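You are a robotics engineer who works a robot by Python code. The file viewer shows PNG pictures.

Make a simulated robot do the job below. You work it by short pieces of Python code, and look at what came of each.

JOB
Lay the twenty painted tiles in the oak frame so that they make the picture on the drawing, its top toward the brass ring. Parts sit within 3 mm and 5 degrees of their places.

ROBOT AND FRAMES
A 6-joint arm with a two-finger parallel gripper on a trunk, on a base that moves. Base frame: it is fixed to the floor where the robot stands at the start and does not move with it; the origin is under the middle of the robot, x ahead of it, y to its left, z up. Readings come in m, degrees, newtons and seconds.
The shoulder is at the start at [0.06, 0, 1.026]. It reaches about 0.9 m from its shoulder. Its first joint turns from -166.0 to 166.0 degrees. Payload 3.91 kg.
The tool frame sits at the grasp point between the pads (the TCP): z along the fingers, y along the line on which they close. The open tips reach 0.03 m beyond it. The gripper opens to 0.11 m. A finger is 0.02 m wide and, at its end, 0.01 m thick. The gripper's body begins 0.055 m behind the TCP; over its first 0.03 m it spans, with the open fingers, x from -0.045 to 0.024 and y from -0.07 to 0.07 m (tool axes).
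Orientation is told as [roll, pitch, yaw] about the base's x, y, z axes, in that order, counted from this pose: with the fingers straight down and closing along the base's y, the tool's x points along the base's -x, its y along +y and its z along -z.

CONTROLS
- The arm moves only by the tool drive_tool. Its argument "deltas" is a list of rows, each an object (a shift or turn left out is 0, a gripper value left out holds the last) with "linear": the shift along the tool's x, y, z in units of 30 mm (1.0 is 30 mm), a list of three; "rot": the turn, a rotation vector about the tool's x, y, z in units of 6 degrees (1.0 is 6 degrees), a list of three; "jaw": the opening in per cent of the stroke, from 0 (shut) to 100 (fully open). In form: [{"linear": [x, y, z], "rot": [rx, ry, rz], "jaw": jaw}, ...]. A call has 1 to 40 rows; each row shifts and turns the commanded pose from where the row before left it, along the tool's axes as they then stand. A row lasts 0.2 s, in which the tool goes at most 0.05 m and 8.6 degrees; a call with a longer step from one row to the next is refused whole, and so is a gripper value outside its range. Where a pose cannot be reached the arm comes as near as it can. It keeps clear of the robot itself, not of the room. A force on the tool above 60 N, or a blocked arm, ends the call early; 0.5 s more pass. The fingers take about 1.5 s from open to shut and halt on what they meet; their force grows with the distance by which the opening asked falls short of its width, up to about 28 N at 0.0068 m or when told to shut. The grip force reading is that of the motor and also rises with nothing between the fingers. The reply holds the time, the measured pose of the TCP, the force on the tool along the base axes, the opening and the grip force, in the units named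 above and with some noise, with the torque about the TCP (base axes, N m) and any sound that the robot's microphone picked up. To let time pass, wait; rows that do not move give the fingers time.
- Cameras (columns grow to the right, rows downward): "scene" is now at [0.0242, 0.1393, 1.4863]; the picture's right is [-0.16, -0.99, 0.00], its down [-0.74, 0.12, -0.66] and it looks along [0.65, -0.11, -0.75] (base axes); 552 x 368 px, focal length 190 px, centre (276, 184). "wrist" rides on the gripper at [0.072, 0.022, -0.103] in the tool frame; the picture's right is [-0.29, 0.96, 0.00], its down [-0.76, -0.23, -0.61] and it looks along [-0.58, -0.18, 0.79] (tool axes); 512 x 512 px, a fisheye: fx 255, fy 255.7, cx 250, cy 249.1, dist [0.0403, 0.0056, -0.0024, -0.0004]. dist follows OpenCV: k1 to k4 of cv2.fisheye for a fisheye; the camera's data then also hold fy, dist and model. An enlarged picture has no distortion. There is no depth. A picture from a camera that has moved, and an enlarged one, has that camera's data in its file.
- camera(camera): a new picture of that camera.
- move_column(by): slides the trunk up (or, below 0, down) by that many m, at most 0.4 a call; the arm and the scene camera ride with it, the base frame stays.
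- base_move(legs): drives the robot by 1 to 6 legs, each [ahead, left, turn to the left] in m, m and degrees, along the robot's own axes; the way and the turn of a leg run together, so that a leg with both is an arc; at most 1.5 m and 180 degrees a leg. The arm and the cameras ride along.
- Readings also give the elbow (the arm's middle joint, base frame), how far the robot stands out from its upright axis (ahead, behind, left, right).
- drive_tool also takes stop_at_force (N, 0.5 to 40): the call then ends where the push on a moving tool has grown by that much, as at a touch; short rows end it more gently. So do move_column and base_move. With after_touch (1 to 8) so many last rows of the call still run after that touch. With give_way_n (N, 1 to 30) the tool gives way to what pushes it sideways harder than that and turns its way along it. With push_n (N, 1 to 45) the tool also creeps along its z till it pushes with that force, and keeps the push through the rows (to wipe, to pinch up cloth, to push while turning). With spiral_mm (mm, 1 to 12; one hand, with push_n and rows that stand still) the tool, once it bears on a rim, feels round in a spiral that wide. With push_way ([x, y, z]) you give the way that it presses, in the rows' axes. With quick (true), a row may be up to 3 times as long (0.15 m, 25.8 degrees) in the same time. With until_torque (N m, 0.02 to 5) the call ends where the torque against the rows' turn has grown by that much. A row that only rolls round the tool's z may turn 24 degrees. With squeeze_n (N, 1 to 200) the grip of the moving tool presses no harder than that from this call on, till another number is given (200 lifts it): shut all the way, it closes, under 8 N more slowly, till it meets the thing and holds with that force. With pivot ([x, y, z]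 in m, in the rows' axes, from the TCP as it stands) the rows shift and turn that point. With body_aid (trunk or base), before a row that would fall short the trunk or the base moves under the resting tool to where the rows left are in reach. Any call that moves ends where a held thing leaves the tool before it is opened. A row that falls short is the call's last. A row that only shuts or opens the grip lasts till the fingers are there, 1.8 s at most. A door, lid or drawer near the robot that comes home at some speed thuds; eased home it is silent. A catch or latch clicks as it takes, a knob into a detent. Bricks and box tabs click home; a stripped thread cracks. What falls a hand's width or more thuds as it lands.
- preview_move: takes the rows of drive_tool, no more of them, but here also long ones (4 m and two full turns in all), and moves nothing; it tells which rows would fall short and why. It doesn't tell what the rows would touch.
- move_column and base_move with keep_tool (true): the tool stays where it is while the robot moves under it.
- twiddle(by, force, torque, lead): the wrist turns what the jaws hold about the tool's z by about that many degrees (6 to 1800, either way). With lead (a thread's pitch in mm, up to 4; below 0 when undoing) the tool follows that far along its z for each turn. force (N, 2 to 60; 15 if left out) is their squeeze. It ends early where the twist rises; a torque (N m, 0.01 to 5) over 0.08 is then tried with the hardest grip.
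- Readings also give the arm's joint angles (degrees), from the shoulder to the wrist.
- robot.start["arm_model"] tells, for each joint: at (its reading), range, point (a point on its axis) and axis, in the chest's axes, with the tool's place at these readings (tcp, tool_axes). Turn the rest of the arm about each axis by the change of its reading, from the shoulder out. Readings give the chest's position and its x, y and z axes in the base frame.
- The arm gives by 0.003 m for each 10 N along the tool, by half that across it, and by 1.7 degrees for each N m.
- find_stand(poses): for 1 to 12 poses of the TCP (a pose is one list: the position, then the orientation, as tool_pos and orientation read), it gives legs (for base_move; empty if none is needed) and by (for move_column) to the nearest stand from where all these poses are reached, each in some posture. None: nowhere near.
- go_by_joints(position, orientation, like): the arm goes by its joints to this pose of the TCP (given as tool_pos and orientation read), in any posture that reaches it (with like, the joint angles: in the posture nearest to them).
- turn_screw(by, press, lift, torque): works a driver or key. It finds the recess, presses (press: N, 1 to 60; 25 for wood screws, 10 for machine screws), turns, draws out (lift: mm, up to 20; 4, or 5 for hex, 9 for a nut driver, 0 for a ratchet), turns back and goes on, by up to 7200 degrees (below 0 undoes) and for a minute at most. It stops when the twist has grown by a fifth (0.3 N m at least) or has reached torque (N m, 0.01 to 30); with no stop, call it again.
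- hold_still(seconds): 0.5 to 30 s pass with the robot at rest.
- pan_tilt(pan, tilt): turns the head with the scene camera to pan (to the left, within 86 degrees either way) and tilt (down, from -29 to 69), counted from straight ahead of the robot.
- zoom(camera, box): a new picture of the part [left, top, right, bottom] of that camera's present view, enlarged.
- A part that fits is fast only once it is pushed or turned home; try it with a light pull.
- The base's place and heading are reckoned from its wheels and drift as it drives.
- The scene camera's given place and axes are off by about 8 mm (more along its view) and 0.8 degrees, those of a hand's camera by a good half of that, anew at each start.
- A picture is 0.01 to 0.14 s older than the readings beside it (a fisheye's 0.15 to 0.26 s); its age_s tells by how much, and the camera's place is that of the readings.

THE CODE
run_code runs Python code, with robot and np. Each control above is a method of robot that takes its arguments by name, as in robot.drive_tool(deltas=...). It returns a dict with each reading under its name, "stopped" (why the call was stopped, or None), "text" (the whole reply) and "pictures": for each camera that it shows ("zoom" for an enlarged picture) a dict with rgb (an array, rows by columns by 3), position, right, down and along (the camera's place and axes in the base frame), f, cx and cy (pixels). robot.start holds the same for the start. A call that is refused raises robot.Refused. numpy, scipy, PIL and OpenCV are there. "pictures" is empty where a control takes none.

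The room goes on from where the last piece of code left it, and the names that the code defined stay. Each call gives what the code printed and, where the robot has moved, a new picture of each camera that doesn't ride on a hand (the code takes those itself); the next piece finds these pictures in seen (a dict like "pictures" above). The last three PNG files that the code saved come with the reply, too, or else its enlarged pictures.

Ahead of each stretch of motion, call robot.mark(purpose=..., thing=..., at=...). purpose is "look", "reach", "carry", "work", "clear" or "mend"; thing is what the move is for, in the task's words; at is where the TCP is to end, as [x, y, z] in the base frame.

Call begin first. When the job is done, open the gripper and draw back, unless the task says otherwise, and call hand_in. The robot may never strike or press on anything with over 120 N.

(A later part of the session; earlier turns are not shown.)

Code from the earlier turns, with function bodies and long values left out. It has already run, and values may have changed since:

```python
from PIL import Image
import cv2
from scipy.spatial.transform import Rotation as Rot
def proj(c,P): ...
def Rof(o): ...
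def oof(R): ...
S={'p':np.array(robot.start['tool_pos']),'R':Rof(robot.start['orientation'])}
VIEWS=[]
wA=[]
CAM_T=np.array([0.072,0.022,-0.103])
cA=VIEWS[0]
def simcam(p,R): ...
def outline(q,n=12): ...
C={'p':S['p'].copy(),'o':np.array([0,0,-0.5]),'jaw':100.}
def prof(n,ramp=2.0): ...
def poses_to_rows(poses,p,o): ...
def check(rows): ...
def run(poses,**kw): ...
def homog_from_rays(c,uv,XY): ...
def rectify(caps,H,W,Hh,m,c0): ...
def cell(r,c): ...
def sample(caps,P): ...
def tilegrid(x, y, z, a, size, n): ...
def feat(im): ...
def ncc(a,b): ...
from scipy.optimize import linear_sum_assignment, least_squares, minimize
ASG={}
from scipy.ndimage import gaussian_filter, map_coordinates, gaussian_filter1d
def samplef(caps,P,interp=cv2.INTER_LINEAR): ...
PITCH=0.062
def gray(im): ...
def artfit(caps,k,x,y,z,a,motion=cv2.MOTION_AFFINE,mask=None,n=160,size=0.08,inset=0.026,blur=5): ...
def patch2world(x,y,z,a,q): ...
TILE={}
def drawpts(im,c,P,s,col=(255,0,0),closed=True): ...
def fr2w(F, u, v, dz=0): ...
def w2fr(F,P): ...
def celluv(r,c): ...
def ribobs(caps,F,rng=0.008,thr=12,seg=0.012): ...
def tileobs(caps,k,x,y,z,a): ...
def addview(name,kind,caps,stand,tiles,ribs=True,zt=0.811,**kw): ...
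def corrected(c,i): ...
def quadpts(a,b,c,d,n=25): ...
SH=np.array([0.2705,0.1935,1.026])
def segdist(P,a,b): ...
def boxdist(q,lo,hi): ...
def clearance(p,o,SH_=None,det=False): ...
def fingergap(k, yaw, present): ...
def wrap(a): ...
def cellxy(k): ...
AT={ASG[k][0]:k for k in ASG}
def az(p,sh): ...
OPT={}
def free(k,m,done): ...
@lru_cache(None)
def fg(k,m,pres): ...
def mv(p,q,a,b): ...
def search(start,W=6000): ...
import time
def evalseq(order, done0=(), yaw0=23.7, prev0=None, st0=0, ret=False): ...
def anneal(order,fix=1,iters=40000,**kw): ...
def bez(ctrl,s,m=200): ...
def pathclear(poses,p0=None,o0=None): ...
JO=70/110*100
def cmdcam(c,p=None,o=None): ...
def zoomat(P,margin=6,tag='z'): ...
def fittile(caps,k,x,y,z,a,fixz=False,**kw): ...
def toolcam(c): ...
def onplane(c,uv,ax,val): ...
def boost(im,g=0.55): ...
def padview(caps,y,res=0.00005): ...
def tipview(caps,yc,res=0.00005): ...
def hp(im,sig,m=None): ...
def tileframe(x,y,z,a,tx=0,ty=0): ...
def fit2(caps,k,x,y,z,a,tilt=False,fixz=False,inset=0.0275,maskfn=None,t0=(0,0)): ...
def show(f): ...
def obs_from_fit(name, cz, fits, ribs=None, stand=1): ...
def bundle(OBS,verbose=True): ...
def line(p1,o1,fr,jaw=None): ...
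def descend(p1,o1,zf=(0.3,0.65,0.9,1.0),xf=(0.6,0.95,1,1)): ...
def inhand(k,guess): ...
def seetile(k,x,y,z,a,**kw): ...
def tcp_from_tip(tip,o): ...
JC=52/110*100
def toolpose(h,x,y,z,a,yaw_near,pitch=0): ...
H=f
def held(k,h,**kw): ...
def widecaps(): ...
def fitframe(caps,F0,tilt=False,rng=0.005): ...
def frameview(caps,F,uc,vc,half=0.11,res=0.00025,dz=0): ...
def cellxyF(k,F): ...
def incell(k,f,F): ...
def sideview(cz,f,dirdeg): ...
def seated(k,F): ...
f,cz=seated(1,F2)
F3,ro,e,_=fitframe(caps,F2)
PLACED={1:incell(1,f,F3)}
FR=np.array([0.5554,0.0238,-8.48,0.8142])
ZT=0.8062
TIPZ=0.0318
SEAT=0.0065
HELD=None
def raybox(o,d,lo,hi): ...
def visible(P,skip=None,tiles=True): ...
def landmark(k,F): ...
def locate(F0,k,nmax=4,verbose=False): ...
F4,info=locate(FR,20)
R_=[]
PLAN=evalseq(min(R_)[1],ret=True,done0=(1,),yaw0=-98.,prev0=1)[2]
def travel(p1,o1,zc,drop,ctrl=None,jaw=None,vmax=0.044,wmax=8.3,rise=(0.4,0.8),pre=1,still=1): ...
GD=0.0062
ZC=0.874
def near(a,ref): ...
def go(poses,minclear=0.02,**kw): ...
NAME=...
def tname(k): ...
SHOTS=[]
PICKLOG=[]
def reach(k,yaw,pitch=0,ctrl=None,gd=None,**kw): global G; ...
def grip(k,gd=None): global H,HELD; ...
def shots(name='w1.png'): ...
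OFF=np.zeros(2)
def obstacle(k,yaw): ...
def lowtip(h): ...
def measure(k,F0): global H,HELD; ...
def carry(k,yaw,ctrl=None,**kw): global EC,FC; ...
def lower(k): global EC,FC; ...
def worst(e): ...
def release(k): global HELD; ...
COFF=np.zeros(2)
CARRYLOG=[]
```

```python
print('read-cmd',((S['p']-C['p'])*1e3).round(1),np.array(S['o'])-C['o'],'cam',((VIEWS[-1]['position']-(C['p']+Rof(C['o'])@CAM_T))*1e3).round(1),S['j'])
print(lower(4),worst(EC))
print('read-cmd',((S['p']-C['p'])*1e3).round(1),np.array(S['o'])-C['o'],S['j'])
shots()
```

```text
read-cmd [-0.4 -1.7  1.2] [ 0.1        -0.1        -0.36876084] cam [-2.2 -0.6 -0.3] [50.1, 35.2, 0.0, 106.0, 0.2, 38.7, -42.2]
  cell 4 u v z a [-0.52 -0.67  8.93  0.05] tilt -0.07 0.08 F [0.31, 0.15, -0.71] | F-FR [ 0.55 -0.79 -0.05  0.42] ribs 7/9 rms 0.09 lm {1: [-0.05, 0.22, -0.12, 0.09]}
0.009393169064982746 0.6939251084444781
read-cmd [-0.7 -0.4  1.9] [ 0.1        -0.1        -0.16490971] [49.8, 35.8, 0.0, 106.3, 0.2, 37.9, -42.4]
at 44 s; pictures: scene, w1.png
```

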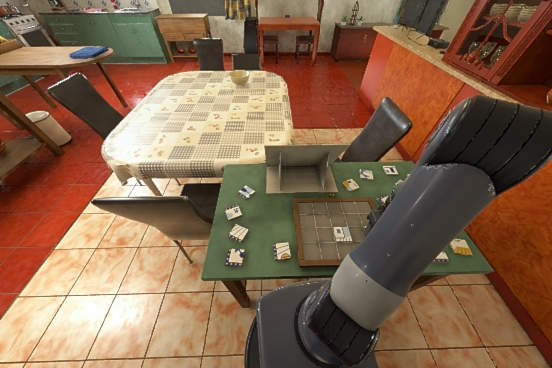

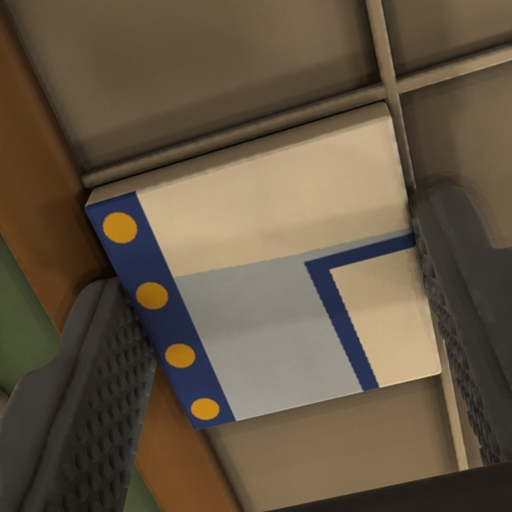

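```python
def trim(k,gain=0.85):
    global FC,EC
    ob=obstacle(k,C['o'][2]); d=lowtip(H); top=max(SEAT+0.0005,ob+d+0.0006)
    cx,cy=cellxyF(k,FC); p,o=toolpose(H,cx,cy,FC[3]+top,FC[2],C['o'][2],C['o'][1])
    dz=np.clip(p[2]-C['p'][2],-0.001,0.001); dz=dz if abs(dz)>0.0005 else 0
    p=np.r_[C['p'][:2]+(p-C['p'])[:2]*gain,C['p'][2]+dz]; e0=EC.copy()
    r=run([(p,o,None)]*3)
    FC,EC,cz=measure(k,FC); print('  trim asked',(-e0[:2]*gain).round(2),'got',(EC-e0)[:2].round(2))
trim(4)
assert worst(EC)<0.55
release(4); shots()
```

```text
cell 4 u v z a [-0.3  -0.45  8.63  0.05] tilt -0.06 0.06 F [0.57, 0.0, -0.91] | F-FR [ 0.25 -0.42 -0.04  0.31] ribs 4/9 rms 0.06 lm {1: [-0.08, 0.23, -0.14, 0.09]}
  trim asked [0.44 0.57] got [0.22 0.22]
laid 4 u v z a [-0.07 -0.51  6.72  0.37] tilt -0.06 0.01 cc 0.992 OK t 45.0
at 45 s; pictures: scene, w1.png
```

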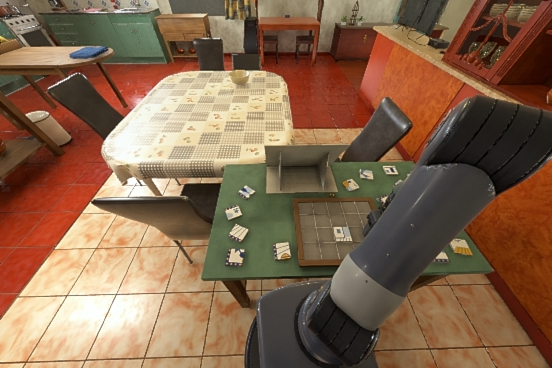

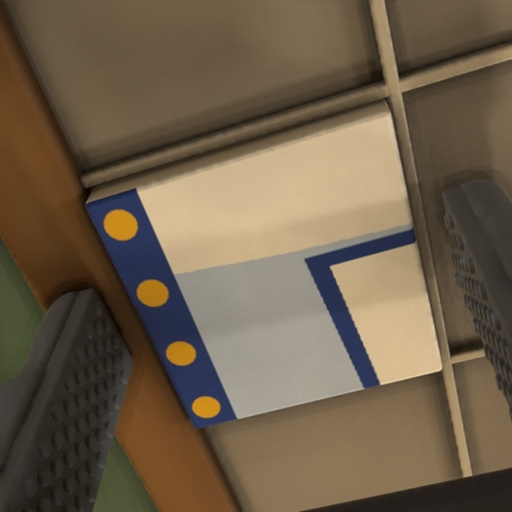

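```python
def engaged(e): return e[2]<8.6 and np.hypot(H['tx'],H['ty'])<1.0 and max(abs(e[0]),abs(e[1]))<1.0
def finish(k):
    lower(k)
    for i in range(3):
        fz=S['r']['mean force'][2]
        if engaged(EC) or (worst(EC)<0.6 and EC[2]<15): break
        assert fz<1.0,'touching something'
        trim(k)
    else: assert worst(EC)<0.6 or engaged(EC)
    release(k)
def do(k,yp,yq,rctrl=None,cctrl=None,gd=None):
    reach(k,yp,ctrl=rctrl,gd=gd); grip(k,gd); carry(k,yq,ctrl=cctrl); finish(k)
GD=0.006;ZT=0.8065
try: do(16,-9.8,-8.5)
finally: shots()
```

```text
reach 16 x 0.4914 y -0.2929 z 0.8050 a -9.61 tilt -0.26 -0.13 cc 0.985 | tool xy [-2.57  3.23] depth 4.5 turn 0.01 F [0.0, 0.6, -0.4]
corrected [ 3.1  2.8 -1.5]
grip 16 w 0.0576 gf 8.0 F [0.7, -0.7, 0.6] tool [ 1.09 -0.27 24.36] da 0.03 tilt -0.28 -0.14 cc 0.984
  cell 16 u v z a [-2.19  1.15 12.22 -0.12] tilt -0.22 -0.09 F [0.26, -0.27, -1.04] | F-FR [2.09 1.04 0.1  0.87] ribs 5/7 rms 0.05 lm {}
  cell 16 u v z a [-0.39 -0.32 11.48 -0.09] tilt -0.22 -0.08 F [-0.31, -0.53, -0.69] | F-FR [ 0.18 -0.22  0.09 -0.75] ribs 1/6 rms 0.03 lm {}
laid 16 u v z a [-0.07  0.14  6.35 -0.18] tilt 0.03 -0.11 cc 0.985 OK t 53.6
at 54 s; pictures: scene
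```

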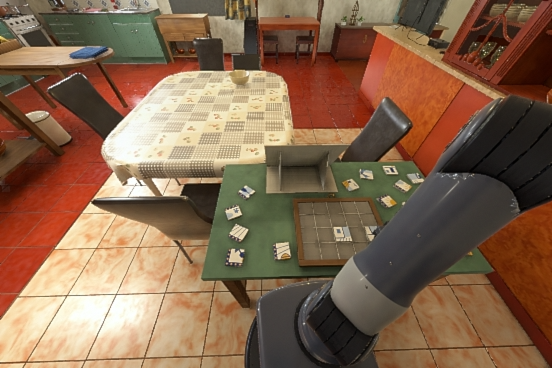

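```python
print(PICKLOG,[(k,(np.r_[d[:2],d[3]]*1e3).round(1),d[2].round(2)) for k,d in CARRYLOG])
DATA=[(0.8805,0.3286,-0.0003,-0.0003,-0.0007),(*TILE[4][:2],PICKLOG[0][1],PICKLOG[0][2],0.0),(*TILE[16][:2],PICKLOG[1][1]-0.0008,PICKLOG[1][2]-0.0003,0.0),
      (*cellxyF(1,FR),0,0,0),(*cellxyF(4,FR),0.0012,0.0017,-0.0005),(*cellxyF(16,FR),0.0023,0.0008,0.0005)]
def offs(xy):
    A=np.array(DATA);K=lambda a,b: 1.0*np.exp(-((a[:,None]-b[None])**2).sum(-1)/(2*0.22**2))+0.5
    return (K(np.array([xy],float),A[:,:2])@np.linalg.solve(K(A[:,:2],A[:,:2])+0.15*np.eye(len(A)),A[:,2:]))[0]
def reach(k,yaw,pitch=0,ctrl=None,gd=None,**kw):
    global G
    gd=GD if gd is None else gd
    x,y,a=TILE[k]; yw=yaw+(wrap(4*(a-yaw)))/4; o=np.array([0,pitch,yw]); of=offs([x,y])
    p=np.array([x+of[0],y+of[1],ZT+of[2]-gd+0.01*abs(np.sin(np.radians(pitch)))*0.5])-TIPZ*Rof(o)[:,2]
    robot.mark(purpose='reach',thing=tname(k),at=p.round(4).tolist())
    r=go(travel(p,o,ZC,0.022,ctrl=ctrl,jaw=JO,still=2,**kw))
    f,cz=seetile(k,x+of[0],y+of[1],ZT,a,tilt=True,inset=0.027)
    R=Rof(C['o']); f['tool']=R.T@(np.array([f['x'],f['y'],f['z']])-C['p']); f['da']=wrap(f['a']-C['o'][2]); G=f
    tipz=(C['p']+TIPZ*R[:,2])[2]; f['depth']=f['z']-tipz; f['mis']=wrap(4*f['da'])/4
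    if f['cc']>0.93: DATA.append((x,y,f['x']-x,f['y']-y,f['z']-ZT))
    print('reach',k,show(f),'| tool xy',(f['tool'][:2]*1e3).round(2),'depth %.1f turn %.2f'%(f['depth']*1e3,f['mis']),'F',r['mean force'],'r-c',((S['p']-C['p'])*1e3).round(1))
    SHOTS.append(cz['rgb']); return f
def grip(k,gd=None):
    global H,HELD
    gd=GD if gd is None else gd
    f=G; assert f['cc']>0.93
    poses=[]; R=Rof(C['o']); p=C['p'].copy(); o=C['o'].copy()
    if C['o'][1]==0 and (abs(f['depth']-gd)>0.0011 or abs(f['tool'][1])>0.0025 or abs(f['tool'][0])>0.004 or abs(f['mis'])>1.5):
        p=p+0.8*(np.array([f['x'],f['y'],C['p'][2]+f['depth']-gd])-p); o=o+[0,0,f['mis']]; poses=[(p,o,None)]*2; print('corrected',((p-C['p'])*1e3).round(1))
    r=run(poses+[(p,o,JC)],squeeze_n=7)
    H,cz=inhand(k,(f['x'],f['y'],f['z'],f['a'])); SHOTS.append(cz['rgb'])
    print('grip',k,'w',r['width'],'gf',r['gripper_force'],'F',r['contact_force'],'tool',(H['tool']*1e3).round(2),'da %.2f tilt %.2f %.2f cc %.3f'%(H['da'],H['tx'],H['ty'],H['cc']))
    assert 0.056<r['width']<0.0595 and r['gripper_force']>4 and H['cc']>0.93
    HELD=(k,H)
def carry(k,yaw,ctrl=None,**kw):
    global FC,EC
    ob=obstacle(k,yaw); d=lowtip(H); top=max(0.0135,ob+d+0.0025)
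    cx,cy=cellxyF(k,FR); of=offs([cx,cy]); p,o=toolpose(H,cx+of[0],cy+of[1],FR[3]+of[2]+top,FR[2],yaw,C['o'][1])
    robot.mark(purpose='carry',thing=tname(k)+' to row %d, column %d of the oak frame'%(ASG[k][0][0]+1,ASG[k][0][1]+1),at=(p-[0,0,top-max(SEAT+0.0005,ob+d+0.0005)]).round(4).tolist())
    zc=p[2]+(0.033-top)
    go(travel(p,o,zc,0.012,ctrl=ctrl,rise=(0.35,0.75),still=2,**kw))
    FC,EC,cz=measure(k,FR+np.r_[of[:2],0,of[2]]); d_=cellxyF(k,FC)-[cx,cy]; DATA.append((cx,cy,d_[0],d_[1],FC[3]-FR[3]))
def landmark(k,F):
    o=PLACED[k]; u,v=celluv(*ASG[k][0]); P=fr2w(F,u+o[0]/1e3,v+o[1]/1e3,SEAT); a=F[2]+o[3]
    G_=tilegrid(*P,a,0.055,16); vis=visible(G_,skip=k,tiles=False)
    if vis.mean()<0.5: return None
    cz=zoomat(G_[vis],margin=14)
    def mf(Pp):
        m=visible(Pp[::4,::4],skip=k,tiles=False).astype(np.uint8); return cv2.erode(m,np.ones((5,5),np.uint8),borderValue=1)
    f0=fittile([cz],k,*P,a,fixz=True) if vis.mean()>0.98 else None
    if f0 is not None and f0['cc']>0.9: P=np.array([f0['x'],f0['y'],P[2]])
    f=fit2([cz],k,*P,a,maskfn=mf,inset=0.027); f['vis']=vis.mean(); f['dist']=np.linalg.norm(P-cz['position'])
    return f if f['cc']>0.94 else None
def shots(name='w1.png'):
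    ims=[cv2.resize(i,(384,384),interpolation=cv2.INTER_AREA) for i in SHOTS[-12:]]
    if not ims: return
    while len(ims)%4 and len(ims)>4: ims.append(np.zeros_like(ims[0]))
    im=np.vstack([np.hstack(ims[i:i+4]) for i in range(0,len(ims),4)])
    Image.fromarray(im).save(name); SHOTS.clear()
try: do(14,69.1,-98.5)
finally: shots()
```

```text
[(4, np.float64(-0.0010125447022241163), np.float64(-0.0012508487301847726), np.float64(0.8066640147718601)), (16, np.float64(0.0030757201664492473), np.float64(0.0027529755513029386), np.float64(0.8050403530891054))] [(4, array([ 0.6,  2.4, -1.3]), np.float64(0.37)), (16, array([2.1, 1. , 0.9]), np.float64(0.1))]
reach 14 x 0.5949 y -0.3144 z 0.8059 a 159.45 tilt -0.00 -0.21 cc 0.990 | tool xy [-2.   -0.58] depth 5.6 turn 0.15 F [-0.23, 0.1, -0.12] r-c [-3.2 -0.8  0.9]
grip 14 w 0.0574 gf 7.2 F [0.6, 0.5, 0.4] tool [-1.53 -0.46 26.94] da 90.12 tilt 0.05 0.25 cc 0.989
  cell 14 u v z a [-1.56  1.39 14.1  -0.35] tilt 0.12 -0.17 F [-0.13, 0.12, -0.55] | F-FR [ 2.37  0.89  0.3  -0.5 ] ribs 2/3 rms 0.04 lm {}
  cell 14 u v z a [-0.54  0.06  7.18  0.23] tilt 0.06 -0.18 F [-0.33, -0.34, -0.58] | F-FR [ 0.07  0.12 -0.22 -0.26] ribs 3/3 rms 0.02 lm {}
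laid 14 u v z a [-0.61  0.33  6.36  0.14] tilt -0.27 -0.16 cc 0.990 OK t 67.2
at 67 s; pictures: scene, w1.png
```

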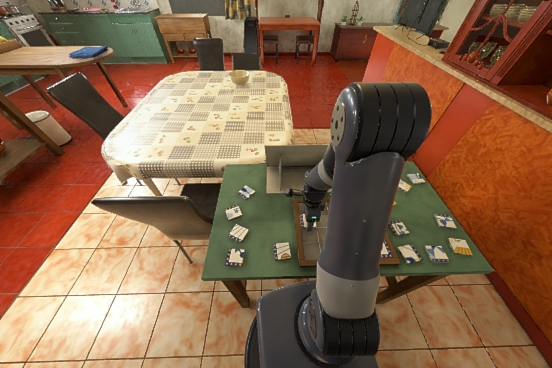

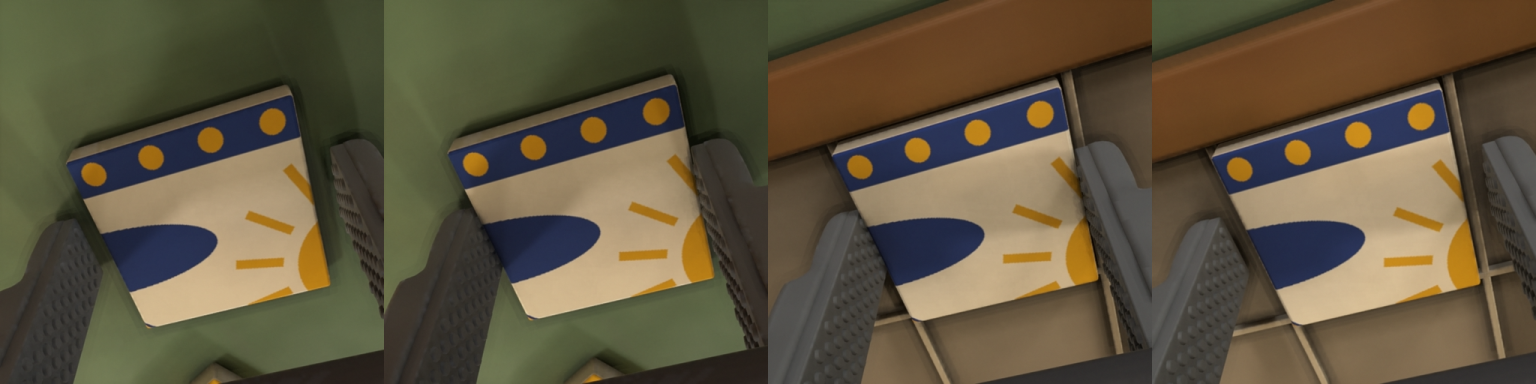

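```python
WALL=dict(win=0.0012,wid=0.020,h=0.0025,r=0.0015)
HALF=(2*PITCH,2.5*PITCH)
def wallpred(cw,ch,ax,kind,W):
    # cw: camera's outward coordinate, ch: its height over the rib tops; gives circle centre, signed radius
    wi=HALF[ax]-W['win']
    if kind=='out': return (wi+W['wid']-W['r'],W['h']-W['r']),W['r']
    if kind=='top': return (wi+W['r'],W['h']-W['r']),-W['r']
    return (wi,-0.0025),0
def wallx(cw,ch,ax,kind,W):
    (w0,h0),r=wallpred(cw,ch,ax,kind,W); sl=(w0-cw)/(ch-h0)
    return w0+r*np.hypot(1,sl)+sl*h0   # where the grazing ray meets the plane of the rib tops
def wallobs(caps,F,rng=0.004,vis=None):
    cp=np.array(caps[0]['position']); cuv=w2fr(F,cp)[0]; ch=cp[2]-F[3]; out=[]; t=np.arange(-rng-0.001,rng+0.001,0.0001); s=np.linspace(-0.004,0.004,8)
    for ax in (0,1):
        for sg in (-1,1):
            cw=cuv[ax]*sg; wi=HALF[ax]-WALL['win']
            kinds=(['out'] if cw<wi+WALL['wid']-0.002 else [])+(['top'] if cw>wi+0.002 else ['floor'] if cw<wi-0.01 else [])
            for kind in kinds:
                x0=wallx(cw,ch,ax,kind,WALL); n=(5,4)[ax]
                for al in [(j-(n-1)/2)*PITCH+o for j in range(n) for o in (-0.016,0,0.016)]:
                    if np.hypot(x0-cw,al-cuv[1-ax])>0.19 and ch<0.2: continue
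                    mk=lambda a,b: fr2w(F,a*sg,b) if ax==0 else fr2w(F,b,a*sg)
                    Tt,Ss=np.meshgrid(x0+t,al+s); im=samplef(caps,mk(Tt,Ss))
                    if im.mean(2).min()<=1: continue
                    pr=gaussian_filter1d(im.mean(0),1.0,axis=0); chroma=(pr[:,0]-pr[:,1])/(pr[:,0]+pr[:,1]+4)
                    if kind!='out': pr=pr[::-1];chroma=chroma[::-1];tt=t[::-1]
                    else: tt=t
                    lvl=0.08 if kind=='out' else 0.16
                    idx=np.where((chroma[:-1]>lvl)&(chroma[1:]<=lvl))[0]
                    if len(idx)<1: continue
                    i=idx[0]
                    if i<10 or i>len(t)-11 or chroma[:i-4].min()<0.17: continue
                    if kind=='out' and chroma[i+5:i+10].mean()>-0.02: continue
                    g=np.linalg.norm(gaussian_filter1d(pr,1.5,axis=0,order=1),axis=1); j=i-4+np.argmax(g[i-4:i+6])
                    den=g[j-1]-2*g[j]+g[j+1]; jj=j+(np.clip(0.5*(g[j-1]-g[j+1])/den,-1,1) if den<0 else 0); xx=x0+np.interp(jj,np.arange(len(t)),tt)
                    a_,b_=np.meshgrid([xx-0.0015,xx+0.0015],[al-0.004,al+0.004])
                    if vis is not None and not vis(mk(a_,b_)).all(): continue
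                    out.append((ax,sg,kind,mk(xx,al)))
    return out
def wallres(wo,cp,F,W):
    cuv=w2fr(F,cp)[0]; ch=cp[2]-F[3]; rr=[]
    for ax,sg,kind,P in wo:
        D=P-cp; Q=cp+D*((F[3]-cp[2])/D[2]); rr.append(w2fr(F,Q)[0][ax]*sg-wallx(cuv[ax]*sg,ch,ax,kind,W))
    return np.array(rr)*1e3
groups=[];cur=[]
for v in VIEWS:
    if v['tag']=='pz':
        cur.append(v)
        if len(cur)==7: groups.append(cur);cur=[]
CAL=[]
for gi in (0,3,6,8):
    g=groups[gi]; cs=[cmdcam(v,g[0]['tp'],oof(g[0]['tR'])) for v in g]
    Fg,ro,e,_=fitframe(cs,FR); wo=wallobs(cs,Fg); CAL.append((wo,np.array(cs[0]['position']),Fg)); rr=wallres(wo,CAL[-1][1],Fg,WALL)
    print(gi,len(ro),round(e,2),{(a,s,k):(int(m.sum()),float(np.median(rr[m]).round(2)),float(rr[m].std().round(2))) for a,s,k in set(q[:3] for q in wo) for m in [np.array([q[:3]==(a,s,k) for q in wo])]})
cs=[cmdcam(v,wA[0]['tp'],oof(wA[0]['tR'])) for v in wA]; Fg,ro,e,_=fitframe(cs,FR); wo=wallobs(cs,Fg); CAL.append((wo,np.array(cs[0]['position']),Fg)); rr=wallres(wo,CAL[-1][1],Fg,WALL)
print('A',len(ro),round(e,2),{(a,s,k):(int(m.sum()),float(np.median(rr[m]).round(2)),float(rr[m].std().round(2))) for a,s,k in set(q[:3] for q in wo) for m in [np.array([q[:3]==(a,s,k) for q in wo])]})
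```

```text
0 59 0.04 {(0, -1, 'out'): (2, -0.4, 0.03), (0, 1, 'floor'): (6, -0.29, 0.04), (0, 1, 'out'): (1, -0.54, 0.0), (0, -1, 'floor'): (9, -0.5, 0.08)}
3 53 0.06 {(0, -1, 'out'): (2, -0.45, 0.04), (0, 1, 'floor'): (6, -0.21, 0.07), (0, 1, 'out'): (1, -0.41, 0.0), (0, -1, 'floor'): (8, -0.52, 0.1)}
6 39 0.07 {(0, -1, 'out'): (7, -0.31, 0.01), (1, 1, 'out'): (1, -0.29, 0.0), (1, 1, 'floor'): (5, -0.23, 0.05), (0, -1, 'floor'): (10, 0.47, 0.4)}
8 36 0.12 {(0, -1, 'out'): (5, -0.51, 0.05), (1, 1, 'out'): (1, -0.59, 0.0), (1, 1, 'floor'): (5, -0.43, 1.21), (0, -1, 'floor'): (9, 0.4, 0.44)}
A 79 0.02 {(1, 1, 'out'): (3, -0.06, 0.01), (1, -1, 'floor'): (8, -0.28, 0.03), (0, -1, 'top'): (15, 0.24, 0.02), (1, 1, 'floor'): (12, 0.7, 0.42), (0, 1, 'floor'): (12, -0.16, 0.02)}
at 67 s; pictures: none, as the robot has not moved
```

```python
def wr(x):
    W=dict(WALL,wid=x[0]/1e3,h=x[1]/1e3,r=x[2]/1e3,win=x[3]/1e3)
    return np.r_[np.concatenate([wallres([q for q in wo if q[2]!='floor'],cp,Fg,W) for wo,cp,Fg in CAL])/0.1,(x-[20,2.5,1.5,1.2])/[0.3,0.7,0.7,0.2]]
s=least_squares(wr,np.array([20,2.5,1.5,1.2]));print(s.x,np.std(s.fun[:-4])*0.1)
WALL=dict(wid=s.x[0]/1e3,h=s.x[1]/1e3,r=s.x[2]/1e3,win=s.x[3]/1e3)
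def ribobs2(caps,F,rng=0.004,thr=8,seg=0.006):
    out=[]; t=np.arange(-rng,rng,0.0001); s=np.linspace(-seg/2,seg/2,8); cp=np.array(caps[0]['position'])
    for ax,n,m in ((0,3,5),(1,4,4)):
        for i in range(n):
            pos=(i-(n-1)/2)*PITCH
            for j in range(m):
                for off in (-0.024,-0.012,0,0.012,0.024):
                    al=(j-(m-1)/2)*PITCH+off; mk=(lambda a,b: fr2w(F,a,b)) if ax==0 else (lambda a,b: fr2w(F,b,a))
                    if np.linalg.norm(mk(pos,al)-cp)>0.27: continue
                    if not visible(mk(*np.meshgrid([pos-0.0005,pos+0.0005],[al]))).any(): continue
                    im=samplef(caps,mk(*np.meshgrid(pos+t,al+s))); g=im.mean(2)
                    if g.min()<=1: continue
                    pr=g.mean(0); d=gaussian_filter1d(pr,2,order=1)
                    sc_=np.minimum(d[3:len(t)-25],-d[25:len(t)-3]); q=sc_.argmax()+14
                    a=q-14+np.argmax(d[q-14:q-6]); b=q+7+np.argmin(d[q+7:q+15])
                    if b>=len(t)-1 or a<1: continue
                    def sub(i_):
                        den=d[i_-1]-2*d[i_]+d[i_+1]; return i_+(np.clip(0.5*(d[i_-1]-d[i_+1])/den,-1,1) if abs(den)>1e-9 else 0)
                    a_,b_=sub(a),sub(b); con=pr[a+3:b-2].mean()-max(pr[max(a-5,0)],pr[min(b+5,len(t)-1)]); col=im[:,a+3:b-2].mean((0,1))
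                    if con<thr or g[:,a+3:b-2].mean(1).std()>6 or col[0]<col[2]+8 or not 18<b_-a_<27: continue
                    cen=pos+t[0]+(a_+b_)/2*1e-4
                    if visible(mk(*np.meshgrid([cen-0.0014,cen+0.0014],[al-0.003,al+0.003]))).all(): out.append((ax,pos,mk(cen,al),(b_-a_)*0.1,con))
    return out
def locate(F0,k,nmax=4):
    global DBG
    caps=widecaps(); cp=np.array(caps[0]['position']); tgt=np.r_[cellxyF(k,F0),F0[3]]
    ro=ribobs2(caps,F0,rng=0.005); wo=[q for q in wallobs(caps,F0,vis=visible) if q[2]!='floor']; lm={}
    for j in sorted(PLACED,key=lambda j:np.linalg.norm(cellxyF(j,F0)-(cp[:2]+tgt[:2])/2)):
        if j==k or len(lm)>=nmax or np.linalg.norm(cellxyF(j,F0)-tgt[:2])>0.15: continue
        f=landmark(j,F0)
        if f: lm[j]=f
    D=np.array([q[2] for q in ro]).reshape(-1,3)-cp; ax=np.array([q[0] for q in ro],int); pos=np.array([q[1] for q in ro])
    sg=0.1+1.5*np.linalg.norm(D+cp-tgt,axis=1); sw=np.array([0.15+1.5*np.linalg.norm(q[3]-tgt) for q in wo])
    def parts(x):
        F=F0+x*[1e-3,1e-3,1,1e-3]; P=cp+D*((F[3]-cp[2])/D[:,2])[:,None]
        rr=(w2fr(F,P)[np.arange(len(P)),ax]-pos)*1e3 if len(D) else np.zeros(0); ll={}
        for j,f in lm.items():
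            Pt=np.array([f['x'],f['y'],f['z']]); Pz=cp+(Pt-cp)*((F[3]+SEAT-cp[2])/(Pt[2]-cp[2]))
            ll[j]=incell(j,dict(x=Pz[0],y=Pz[1],z=f['z'],a=f['a']),F)-[PLACED[j][0],PLACED[j][1],SEAT*1e3,PLACED[j][3]]
        return rr,wallres(wo,cp,F,WALL),ll
    def rs(x):
        rr,ww,ll=parts(x); return np.concatenate([rr/sg,ww/sw]+[e/[0.2,0.2,0.4,0.25] for e in ll.values()]+[x/[3,3,0.4,1.2]])
    s=least_squares(rs,np.zeros(4)); s=least_squares(rs,s.x,loss='soft_l1'); s=least_squares(rs,s.x,loss='cauchy',f_scale=1.5); F=F0+s.x*[1e-3,1e-3,1,1e-3]
    rr,ww,ll=parts(s.x); cov=np.linalg.inv(s.jac.T@s.jac)
    Jc=np.stack([(cellxyF(k,F+e*[1e-3,1e-3,1,1e-3]*0.01)-cellxyF(k,F))*1e5 for e in np.eye(4)],1); sd=np.sqrt(np.diag(Jc@cov@Jc.T)); DBG=(caps,ro,wo,lm,F,sd)
    rms=lambda v: np.median(np.abs(v))*1.48 if len(v) else 0
    return F,'dF %s sd %s z%.2f ribs %d/%d %.2f wall %d %.2f lm %s'%((s.x).round(1),sd.round(2),np.sqrt(cov[3,3]),(ax==0).sum(),(ax==1).sum(),rms(rr),len(ww),rms(ww),{j:e.round(1).tolist() for j,e in ll.items()})
t=time.time();F,info=locate(FC,14);print(info,time.time()-t)
f,cz=seated(14,F);print(incell(14,f,F).round(2));PLACED[14]=incell(14,f,F)
def dbgview(k,half=0.13):
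    caps,ro,wo,lm,F,_=DBG; uc,vc=celluv(*ASG[k][0]); im=frameview(caps,F,uc,vc,half)
    for P,col in [(q[2],(255,0,0)) for q in ro]+[(q[3],(0,255,255)) for q in wo]:
        u,v=w2fr(F,P)[0]; cv2.circle(im,(int((v-vc+half)/0.00025),int((uc+half-u)/0.00025)),3,col,-1)
    Image.fromarray(im).save('dbg.png')
dbgview(14)
```

```text
[19.69676748  2.8492719   2.56543922  1.05609724] 0.10491807447412545
dF [-0.1  0.1  0.   0.7] sd [0.06 0.12] z0.18 ribs 10/4 0.10 wall 13 0.13 lm {} 3.942775011062622
[-0.74  0.46  6.01  0.15]
at 67 s; pictures: dbg.png
```

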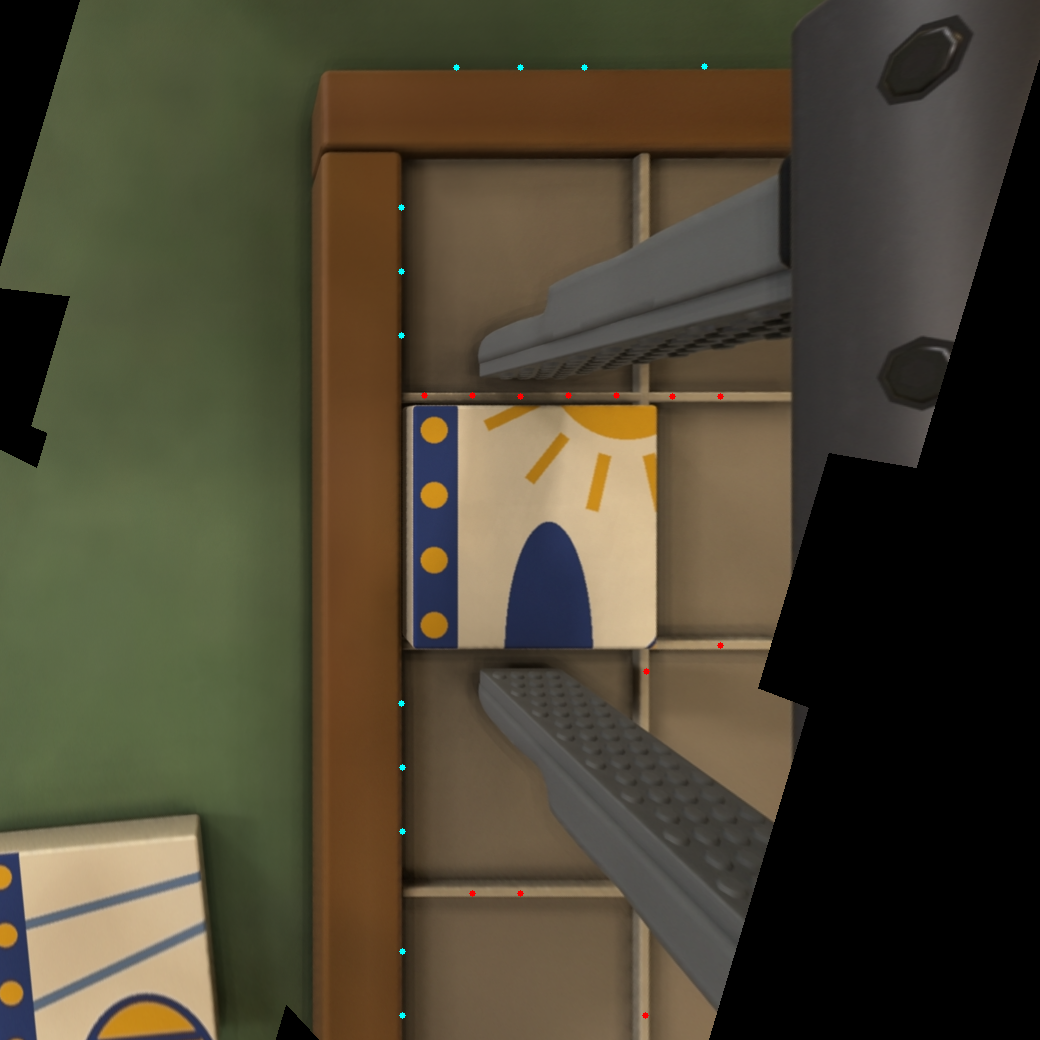

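```python
PLACED[14][2]=6.4
try: do(3,-74.7,-98.5)
finally: shots()
```

```text
reach 3 x 0.7005 y 0.4345 z 0.8073 a 15.43 tilt -0.04 -0.06 cc 0.996 | tool xy [-0.49 -2.66] depth 6.9 turn 0.10 F [-0.11, 0.34, -0.02] r-c [ 0.1 -0.7  1.6]
corrected [-2.  -0.9  0.7]
grip 3 w 0.0578 gf 7.7 F [-0.3, 0.6, -0.2] tool [ 1.12 -0.27 27.01] da 90.05 tilt 0.01 -0.16 cc 0.993
  cell 3 u v z a [ 0.69  2.31 14.6  -0.07] tilt -0.07 -0.24 F [0.11, -0.14, -0.55] | dF [-0.4  2.3  0.1 -1.1] sd [0.1  0.06] z0.12 ribs 21/19 0.09 wall 3 0.49 lm {14: [0.1, -0.1, -0.1, -0.1], 1: [0.0, 0.1, -0.2, 0.1]}
  cell 3 u v z a [-0.11 -0.69  7.96 -0.04] tilt 0.31 -0.24 F [-0.79, -1.42, 0.91] | dF [-0.  -0.8  0.   0.1] sd [0.11 0.09] z0.14 ribs 19/9 0.09 wall 3 0.48 lm {14: [0.1, -0.1, -0.2, -0.1], 1: [0.0, 0.0, -0.3, 0.1]}
laid 3 u v z a [-0.21 -0.56  6.64 -0.06] tilt 0.04 -0.17 cc 0.998 OK t 78.9
at 79 s; pictures: scene, w1.png
```

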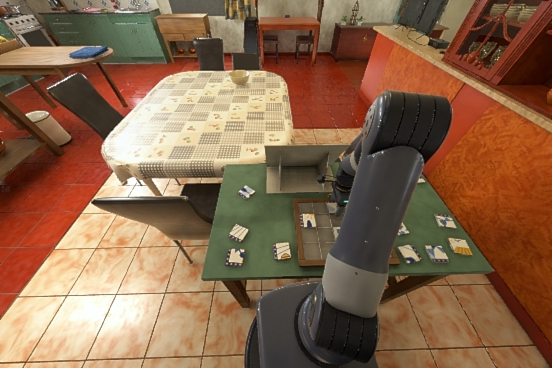

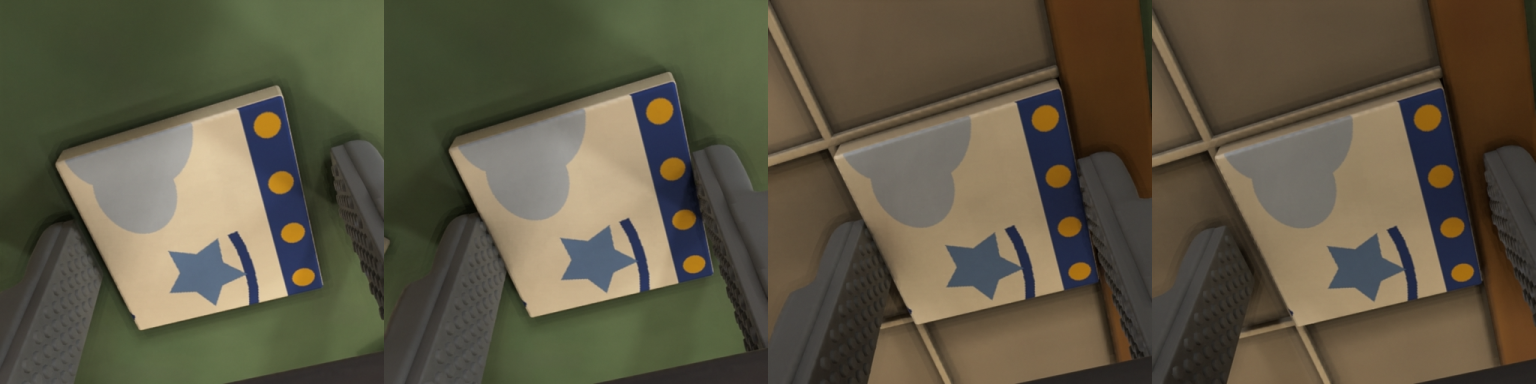

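```python
LOWLOG=[];RB=0.0005
def lower(k):
    global FC,EC
    ob=obstacle(k,C['o'][2]); d=lowtip(H); top=max(SEAT+0.0005,ob+d+0.0005)
    cx,cy=cellxyF(k,FC); p,o=toolpose(H,cx,cy,FC[3]+top,FC[2],C['o'][2],C['o'][1])
    assert np.linalg.norm((p-C['p'])[:2])<0.0045 and DBG[5].max()<0.3
    rad=np.array([cx,cy])-SH[:2]; rad/=np.linalg.norm(rad); p[:2]+=RB*rad; dp=p-C['p']
    r=run(descend(p,o,zf=(0.3,1.0),xf=(1,1))+[(p,o,None)]*2)
    FC,EC,cz=measure(k,FC); SHOTS.append(cz['rgb'])
    e=np.array([H['x'],H['y']])-cellxyF(k,FC); tg=np.array([rad[1],-rad[0]])
    LOWLOG.append((k,np.round([dp[:2]@rad*1e3,dp[:2]@tg*1e3,e@rad*1e3,e@tg*1e3,EC[2]-top*1e3],2).tolist())); print('  lower: asked rad,tan / left rad,tan,z',LOWLOG[-1][1])
    return top
def grip(k,gd=None):
    global H,HELD
    gd=GD if gd is None else gd
    f=G; assert f['cc']>0.93
    poses=[]; R=Rof(C['o']); p=C['p'].copy(); o=C['o'].copy()
    if C['o'][1]==0 and (not -0.0009<f['depth']-gd<0.0015 or abs(f['tool'][1])>0.003 or abs(f['tool'][0])>0.004 or abs(f['mis'])>1.5):
        p=p+0.65*(np.array([f['x'],f['y'],C['p'][2]+f['depth']-gd])-p); o=o+[0,0,f['mis']]; poses=[(p,o,None)]*2; print('corrected',((p-C['p'])*1e3).round(1))
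    r=run(poses+[(p,o,JC)],squeeze_n=7)
    H,cz=inhand(k,(f['x'],f['y'],f['z'],f['a'])); SHOTS.append(cz['rgb'])
    print('grip',k,'w',r['width'],'gf',r['gripper_force'],'F',r['contact_force'],'tool',(H['tool']*1e3).round(2),'da %.2f tilt %.2f %.2f cc %.3f'%(H['da'],H['tx'],H['ty'],H['cc']))
    assert 0.056<r['width']<0.0595 and r['gripper_force']>4 and H['cc']>0.93
    HELD=(k,H)
GD=0.0063
try:
    do(19,-100.8,-8.5); do(13,13.7,-8.5)
finally: shots()
```

```text
reach 19 x 0.4064 y -0.2814 z 0.8059 a -100.30 tilt 0.26 -0.09 cc 0.991 | tool xy [3.02 2.2 ] depth 5.5 turn 0.30 F [0.53, 0.57, -0.2] r-c [-3.7 -2.2  2.3]
grip 19 w 0.0577 gf 6.6 F [0.0, -0.6, -0.2] tool [ 3.75 -0.22 26.71] da -0.13 tilt 0.21 -0.12 cc 0.990
  cell 19 u v z a [-2.44 -0.03 14.44 -0.42] tilt 0.22 0.08 F [-0.19, 0.04, -0.62] | dF [ 1.4 -0.5  0.5 -0.9] sd [0.1 0.1] z0.13 ribs 17/11 0.05 wall 2 0.81 lm {4: [-0.1, -0.0, 0.2, -0.1], 1: [0.0, 0.2, -0.3, 0.2], 3: [-0.1, -0.0, -0.4, 0.1]}
  cell 19 u v z a [0.32 0.25 7.67 0.02] tilt 0.01 -0.75 F [-1.76, 0.19, 1.21] | dF [ 0.  -0.  -0.   0.5] sd [0.13 0.13] z0.16 ribs 11/10 0.06 wall 2 0.50 lm {4: [-0.1, -0.2, 0.2, -0.1], 1: [0.1, 0.2, -0.5, 0.2]}
  lower: asked rad,tan / left rad,tan,z [2.46, -1.45, 0.4, 0.01, -0.52]
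laid 19 u v z a [ 0.45  0.21  6.47 -0.08] tilt 0.10 0.05 cc 0.993 OK t 90.1
reach 13 x 0.6507 y -0.2306 z 0.8052 a 14.22 tilt -0.14 -0.32 cc 0.991 | tool xy [-0.73  0.87] depth 6.1 turn 0.33 F [0.1, 0.05, -0.12] r-c [-3.5 -2.4  1. ]
grip 13 w 0.0578 gf 7.6 F [-0.4, -0.7, -0.2] tool [-0.86 -0.34 25.7 ] da 0.13 tilt -0.21 -0.43 cc 0.991
  cell 13 u v z a [-0.92 -1.61 14.03 -0.41] tilt -0.32 -0.32 F [-0.1, 0.12, -0.45] | dF [ 1.5 -2.5  0.4 -0.4] sd [0.1  0.18] z0.13 ribs 13/14 0.14 wall 5 0.22 lm {14: [0.0, 0.0, -0.2, -0.1], 3: [-0.1, -0.4, -0.2, -0.0]}
  cell 13 u v z a [ 0.52  1.11 10.04  0.13] tilt -0.32 -0.59 F [-0.75, -0.17, 1.95] | dF [-0.1  1.3 -0.1 -0.7] sd [0.1  0.17] z0.12 ribs 15/13 0.11 wall 5 0.25 lm {14: [0.1, 0.1, -0.2, -0.1], 3: [-0.1, -0.3, -0.2, -0.0]}
  lower: asked rad,tan / left rad,tan,z [1.44, 1.61, 0.53, 1.1, 0.76]
Traceback (most recent call last):
  File "code58", line 28, in <module>
    do(19,-100.8,-8.5); do(13,13.7,-8.5)
                        ~~^^^^^^^^^^^^^^
  File "code53", line 13, in do
    reach(k,yp,ctrl=rctrl,gd=gd); grip(k,gd); carry(k,yq,ctrl=cctrl); finish(k)
                                                                      ~~~~~~^^^
  File "code53", line 8, in finish
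    assert fz<1.0,'touching something'
           ^^^^^^
AssertionError: touching something
at 100 s; pictures: scene, w1.png
```

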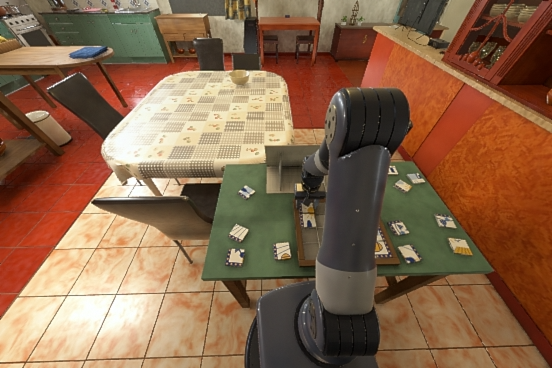

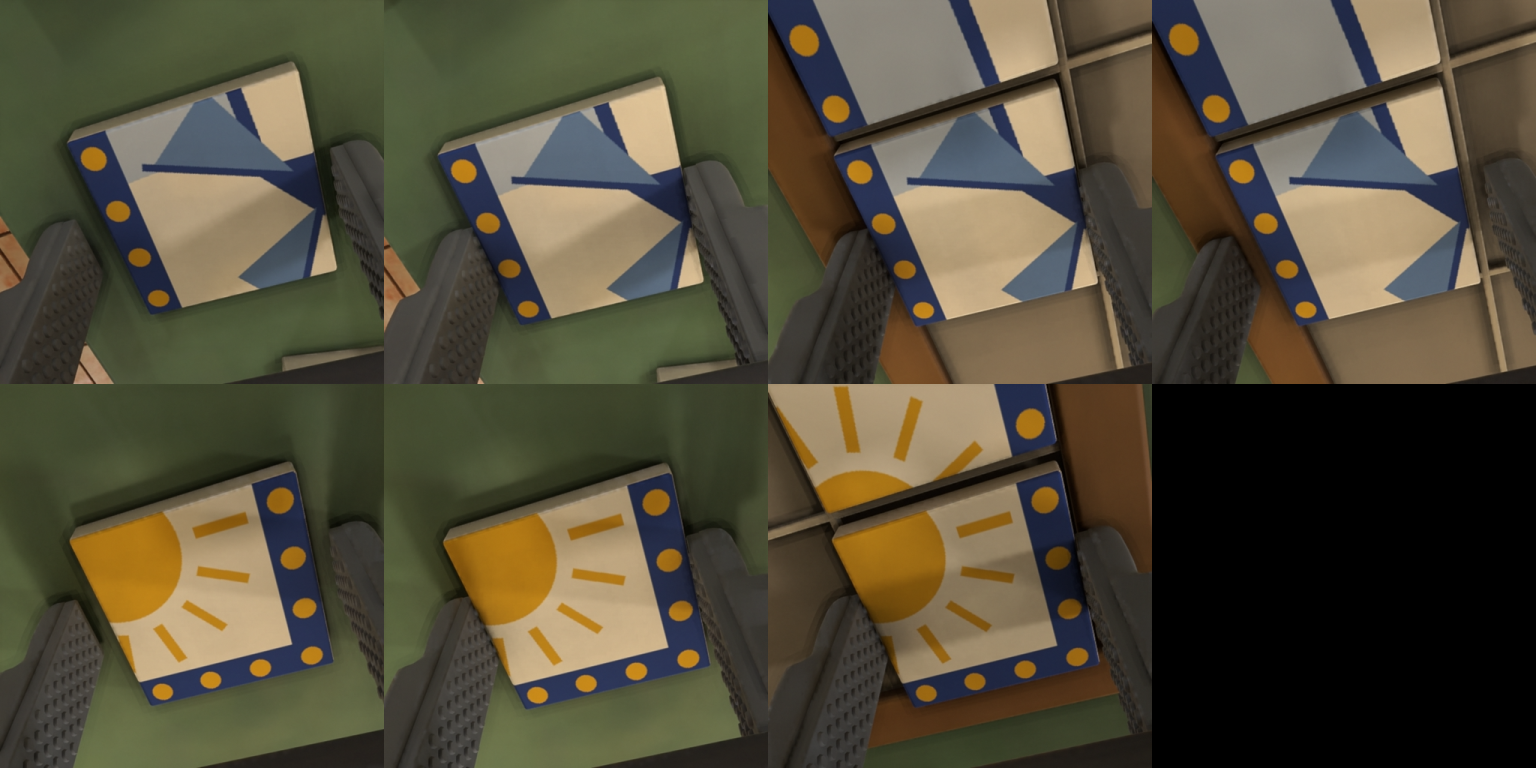

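```python
RB=0.0002
def trim(k,gain=0.9):
    global FC,EC
    fz=S['r']['mean force'][2]
    cx,cy=cellxyF(k,FC); p,o=toolpose(H,cx,cy,H['z'],FC[2],C['o'][2],C['o'][1])
    dz=(fz+0.6)*0.0003 if fz>0.3 else 0
    p=np.r_[C['p'][:2]+(p-C['p'])[:2]*gain,C['p'][2]+dz]; e0=EC.copy()
    r=run([((p+C['p'])/2+[0,0,dz/2],o,None)]+[(p,o,None)]*3)
    FC,EC,cz=measure(k,FC); print('  trim asked',(-e0[:2]*gain).round(2),'got',(EC-e0)[:2].round(2))
def settle(k):
    for i in range(4):
        fz=S['r']['mean force'][2]
        if engaged(EC) or (worst(EC)<0.6 and EC[2]<15): break
        assert fz<5.0 and i<3,'touching something'
        trim(k)
    release(k)
def finish(k): lower(k); settle(k)
try: settle(13)
finally: shots()
```

```text
cell 13 u v z a [0.35 0.95 9.74 0.13] tilt -0.32 -0.58 F [-1.87, -0.32, -0.52] | dF [-0.4  1.1 -0.1  1.1] sd [0.11 0.18] z0.15 ribs 14/14 0.22 wall 5 0.49 lm {14: [-0.0, 0.1, -0.2, -0.1], 3: [-0.1, -0.2, -0.1, -0.1]}
  trim asked [-0.47 -1.  ] got [-0.17 -0.16]
  cell 13 u v z a [ 0.36 -0.7   9.73  0.15] tilt -0.32 -0.59 F [0.02, -2.02, 0.04] | dF [-0.7 -0.5 -0.1 -0. ] sd [0.1  0.17] z0.14 ribs 18/14 0.14 wall 4 0.41 lm {14: [0.0, 0.0, -0.1, -0.1], 3: [0.0, -0.4, -0.2, -0.0]}
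  trim asked [-0.31 -0.86] got [ 0.01 -1.65]
  cell 13 u v z a [-0.32 -0.23  9.06 -0.35] tilt -0.32 -0.57 F [0.39, 0.16, 0.11] | dF [ 1.  -0.9  0.4  0.7] sd [0.1  0.18] z0.15 ribs 15/13 0.14 wall 4 0.68 lm {14: [0.0, 0.0, 0.0, -0.1], 3: [-0.1, -0.3, -0.3, -0.1]}
  trim asked [-0.32  0.63] got [-0.68  0.47]
laid 13 u v z a [-0.41 -0.24  6.62 -0.15] tilt 0.21 -0.29 cc 0.986 OK t 103.4
at 103 s; pictures: scene, w1.png
```

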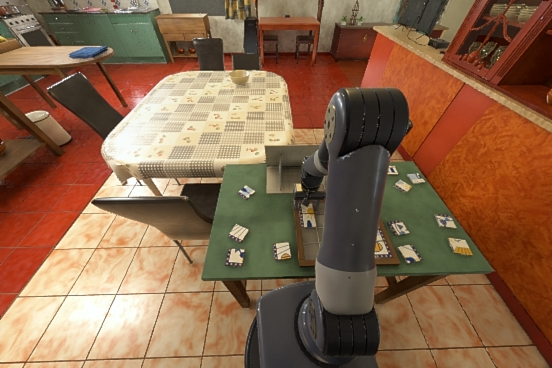

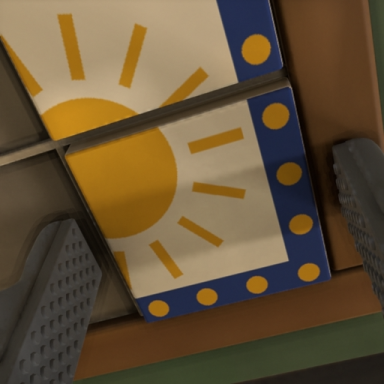

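```python
def prof2(n,r1,r2):
    t=(np.arange(n)+0.5); v=np.minimum(np.minimum(1,t/r1),np.minimum(1,(n-t)/r2)**1.3); return np.cumsum(v)/v.sum()
def travel(p1,o1,zc,drop,ctrl=None,jaw=None,vmax=0.044,wmax=8.45,rise=(0.4,0.8),pre=1,still=1,brake=4.0):
    p0=C['p'].copy();o0=C['o'].copy(); p1=np.array(p1,float);o1=np.array(o1,float)
    cp=[p0[:2]]+([np.array(q) for q in ctrl] if ctrl else [])+[p1[:2]]
    _,L=bez(cp,[0]); dy=np.linalg.norm(o1-o0); n=5
    while np.diff(np.r_[0,prof2(n,2,brake)]).max()*L>vmax or np.diff(np.r_[0,prof2(n,1,1.5)]).max()*dy>wmax: n+=1
    so=prof2(n,2,3) if np.diff(np.r_[0,prof2(n,2,3)]).max()*dy<wmax else prof2(n,1,1.5)
    sx=np.r_[np.zeros(pre),prof2(n,2,brake)]; so=np.r_[np.zeros(pre),so]
    N=len(sx); up=np.r_[rise,np.ones(N-len(rise))]; dn=np.r_[np.zeros(N-3),0.15,0.55,1.0]
    z=p0[2]+(zc-p0[2])*up+(min(zc,p1[2]+drop)-zc)*dn
    XY,_=bez(cp,sx)
    poses=[(np.r_[XY[i],z[i]],o0+(o1-o0)*so[i],jaw) for i in range(N)]
    poses+=[(np.r_[p1[:2],p1[2]+(z[-1]-p1[2])*s],o1,None) for s in (0.45,0.1,0)]
    return poses+[(p1,o1,None)]*still
def aimxy(k,F):
    d=(Rof(C['o'])@CAM_T)[:2]; return cellxyF(k,F)+0.00012*d/np.linalg.norm(d)
def lower(k):
    global FC,EC
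    ob=obstacle(k,C['o'][2]); d=lowtip(H); top=max(SEAT+0.0005,ob+d+0.0006)
    cx,cy=aimxy(k,FC); p,o=toolpose(H,cx,cy,FC[3]+top,FC[2],C['o'][2],C['o'][1])
    assert np.linalg.norm((p-C['p'])[:2])<0.0045 and DBG[5].max()<0.3
    rad=np.array([cx,cy])-SH[:2]; rad/=np.linalg.norm(rad); p[:2]=C['p'][:2]+0.9*(p-C['p'])[:2]+RB*rad; dp=p-C['p']
    r=run(descend(p,o,zf=(0.15,0.5,1.0),xf=(0.6,1,1))+[(p,o,None)]*2)
    FC,EC,cz=measure(k,FC); SHOTS.append(cz['rgb'])
    e=np.array([H['x'],H['y']])-cellxyF(k,FC); tg=np.array([rad[1],-rad[0]])
    LOWLOG.append((k,np.round([dp[:2]@rad*1e3,dp[:2]@tg*1e3,e@rad*1e3,e@tg*1e3,EC[2]-top*1e3],2).tolist())); print('  lower: asked rad,tan / left rad,tan,z',LOWLOG[-1][1])
    return top
def settle(k):
    for i in range(4):
        fm=np.array(S['r']['mean force'])
        onwall=np.hypot(*fm[:2])>1.3 and fm[2]<0.5 and EC[2]<10.5 and max(abs(EC[:2]))<0.75
        if engaged(EC) or onwall or (worst(EC)<0.62 and EC[2]<15): break
        assert fm[2]<5.0 and i<3,'touching something'
        trim(k)
    release(k)
try: do(2,42.3,-8.5,rctrl=[(0.68,0.34)],cctrl=[(0.68,0.36)])
finally: shots()
```

```text
reach 2 x 0.7998 y 0.3753 z 0.8076 a 42.88 tilt 0.29 0.21 cc 0.988 | tool xy [-1.21 -0.53] depth 7.5 turn 0.37 F [-0.07, 0.22, -0.07] r-c [-0.8 -1.6  1.2]
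grip 2 w 0.0574 gf 7.6 F [-0.2, 0.9, -0.1] tool [-1.94 -0.45 24.75] da 0.09 tilt 0.23 0.02 cc 0.987
  cell 2 u v z a [-0.69  1.62 15.24 -0.53] tilt 0.24 0.03 F [0.29, -0.24, -0.37] | dF [ 2.1  1.6  0.5 -1.7] sd [0.07 0.14] z0.17 ribs 10/14 0.07 wall 6 0.26 lm {1: [-0.1, -0.1, -0.2, 0.1]}
  cell 2 u v z a [2.400e-01 4.100e-01 1.006e+01 1.000e-02] tilt 0.22 0.05 F [0.08, -0.36, -0.08] | dF [-0.2  0.3 -0.   0.2] sd [0.13 0.16] z0.16 ribs 5/16 0.07 wall 7 0.30 lm {1: [-0.1, -0.0, -0.3, 0.0]}
  lower: asked rad,tan / left rad,tan,z [0.7, -1.48, 0.24, 0.41, -0.19]
laid 2 u v z a [-0.03  0.55  6.51 -0.06] tilt 0.35 -0.01 cc 0.989 OK t 113.8
at 114 s; pictures: scene, w1.png
```

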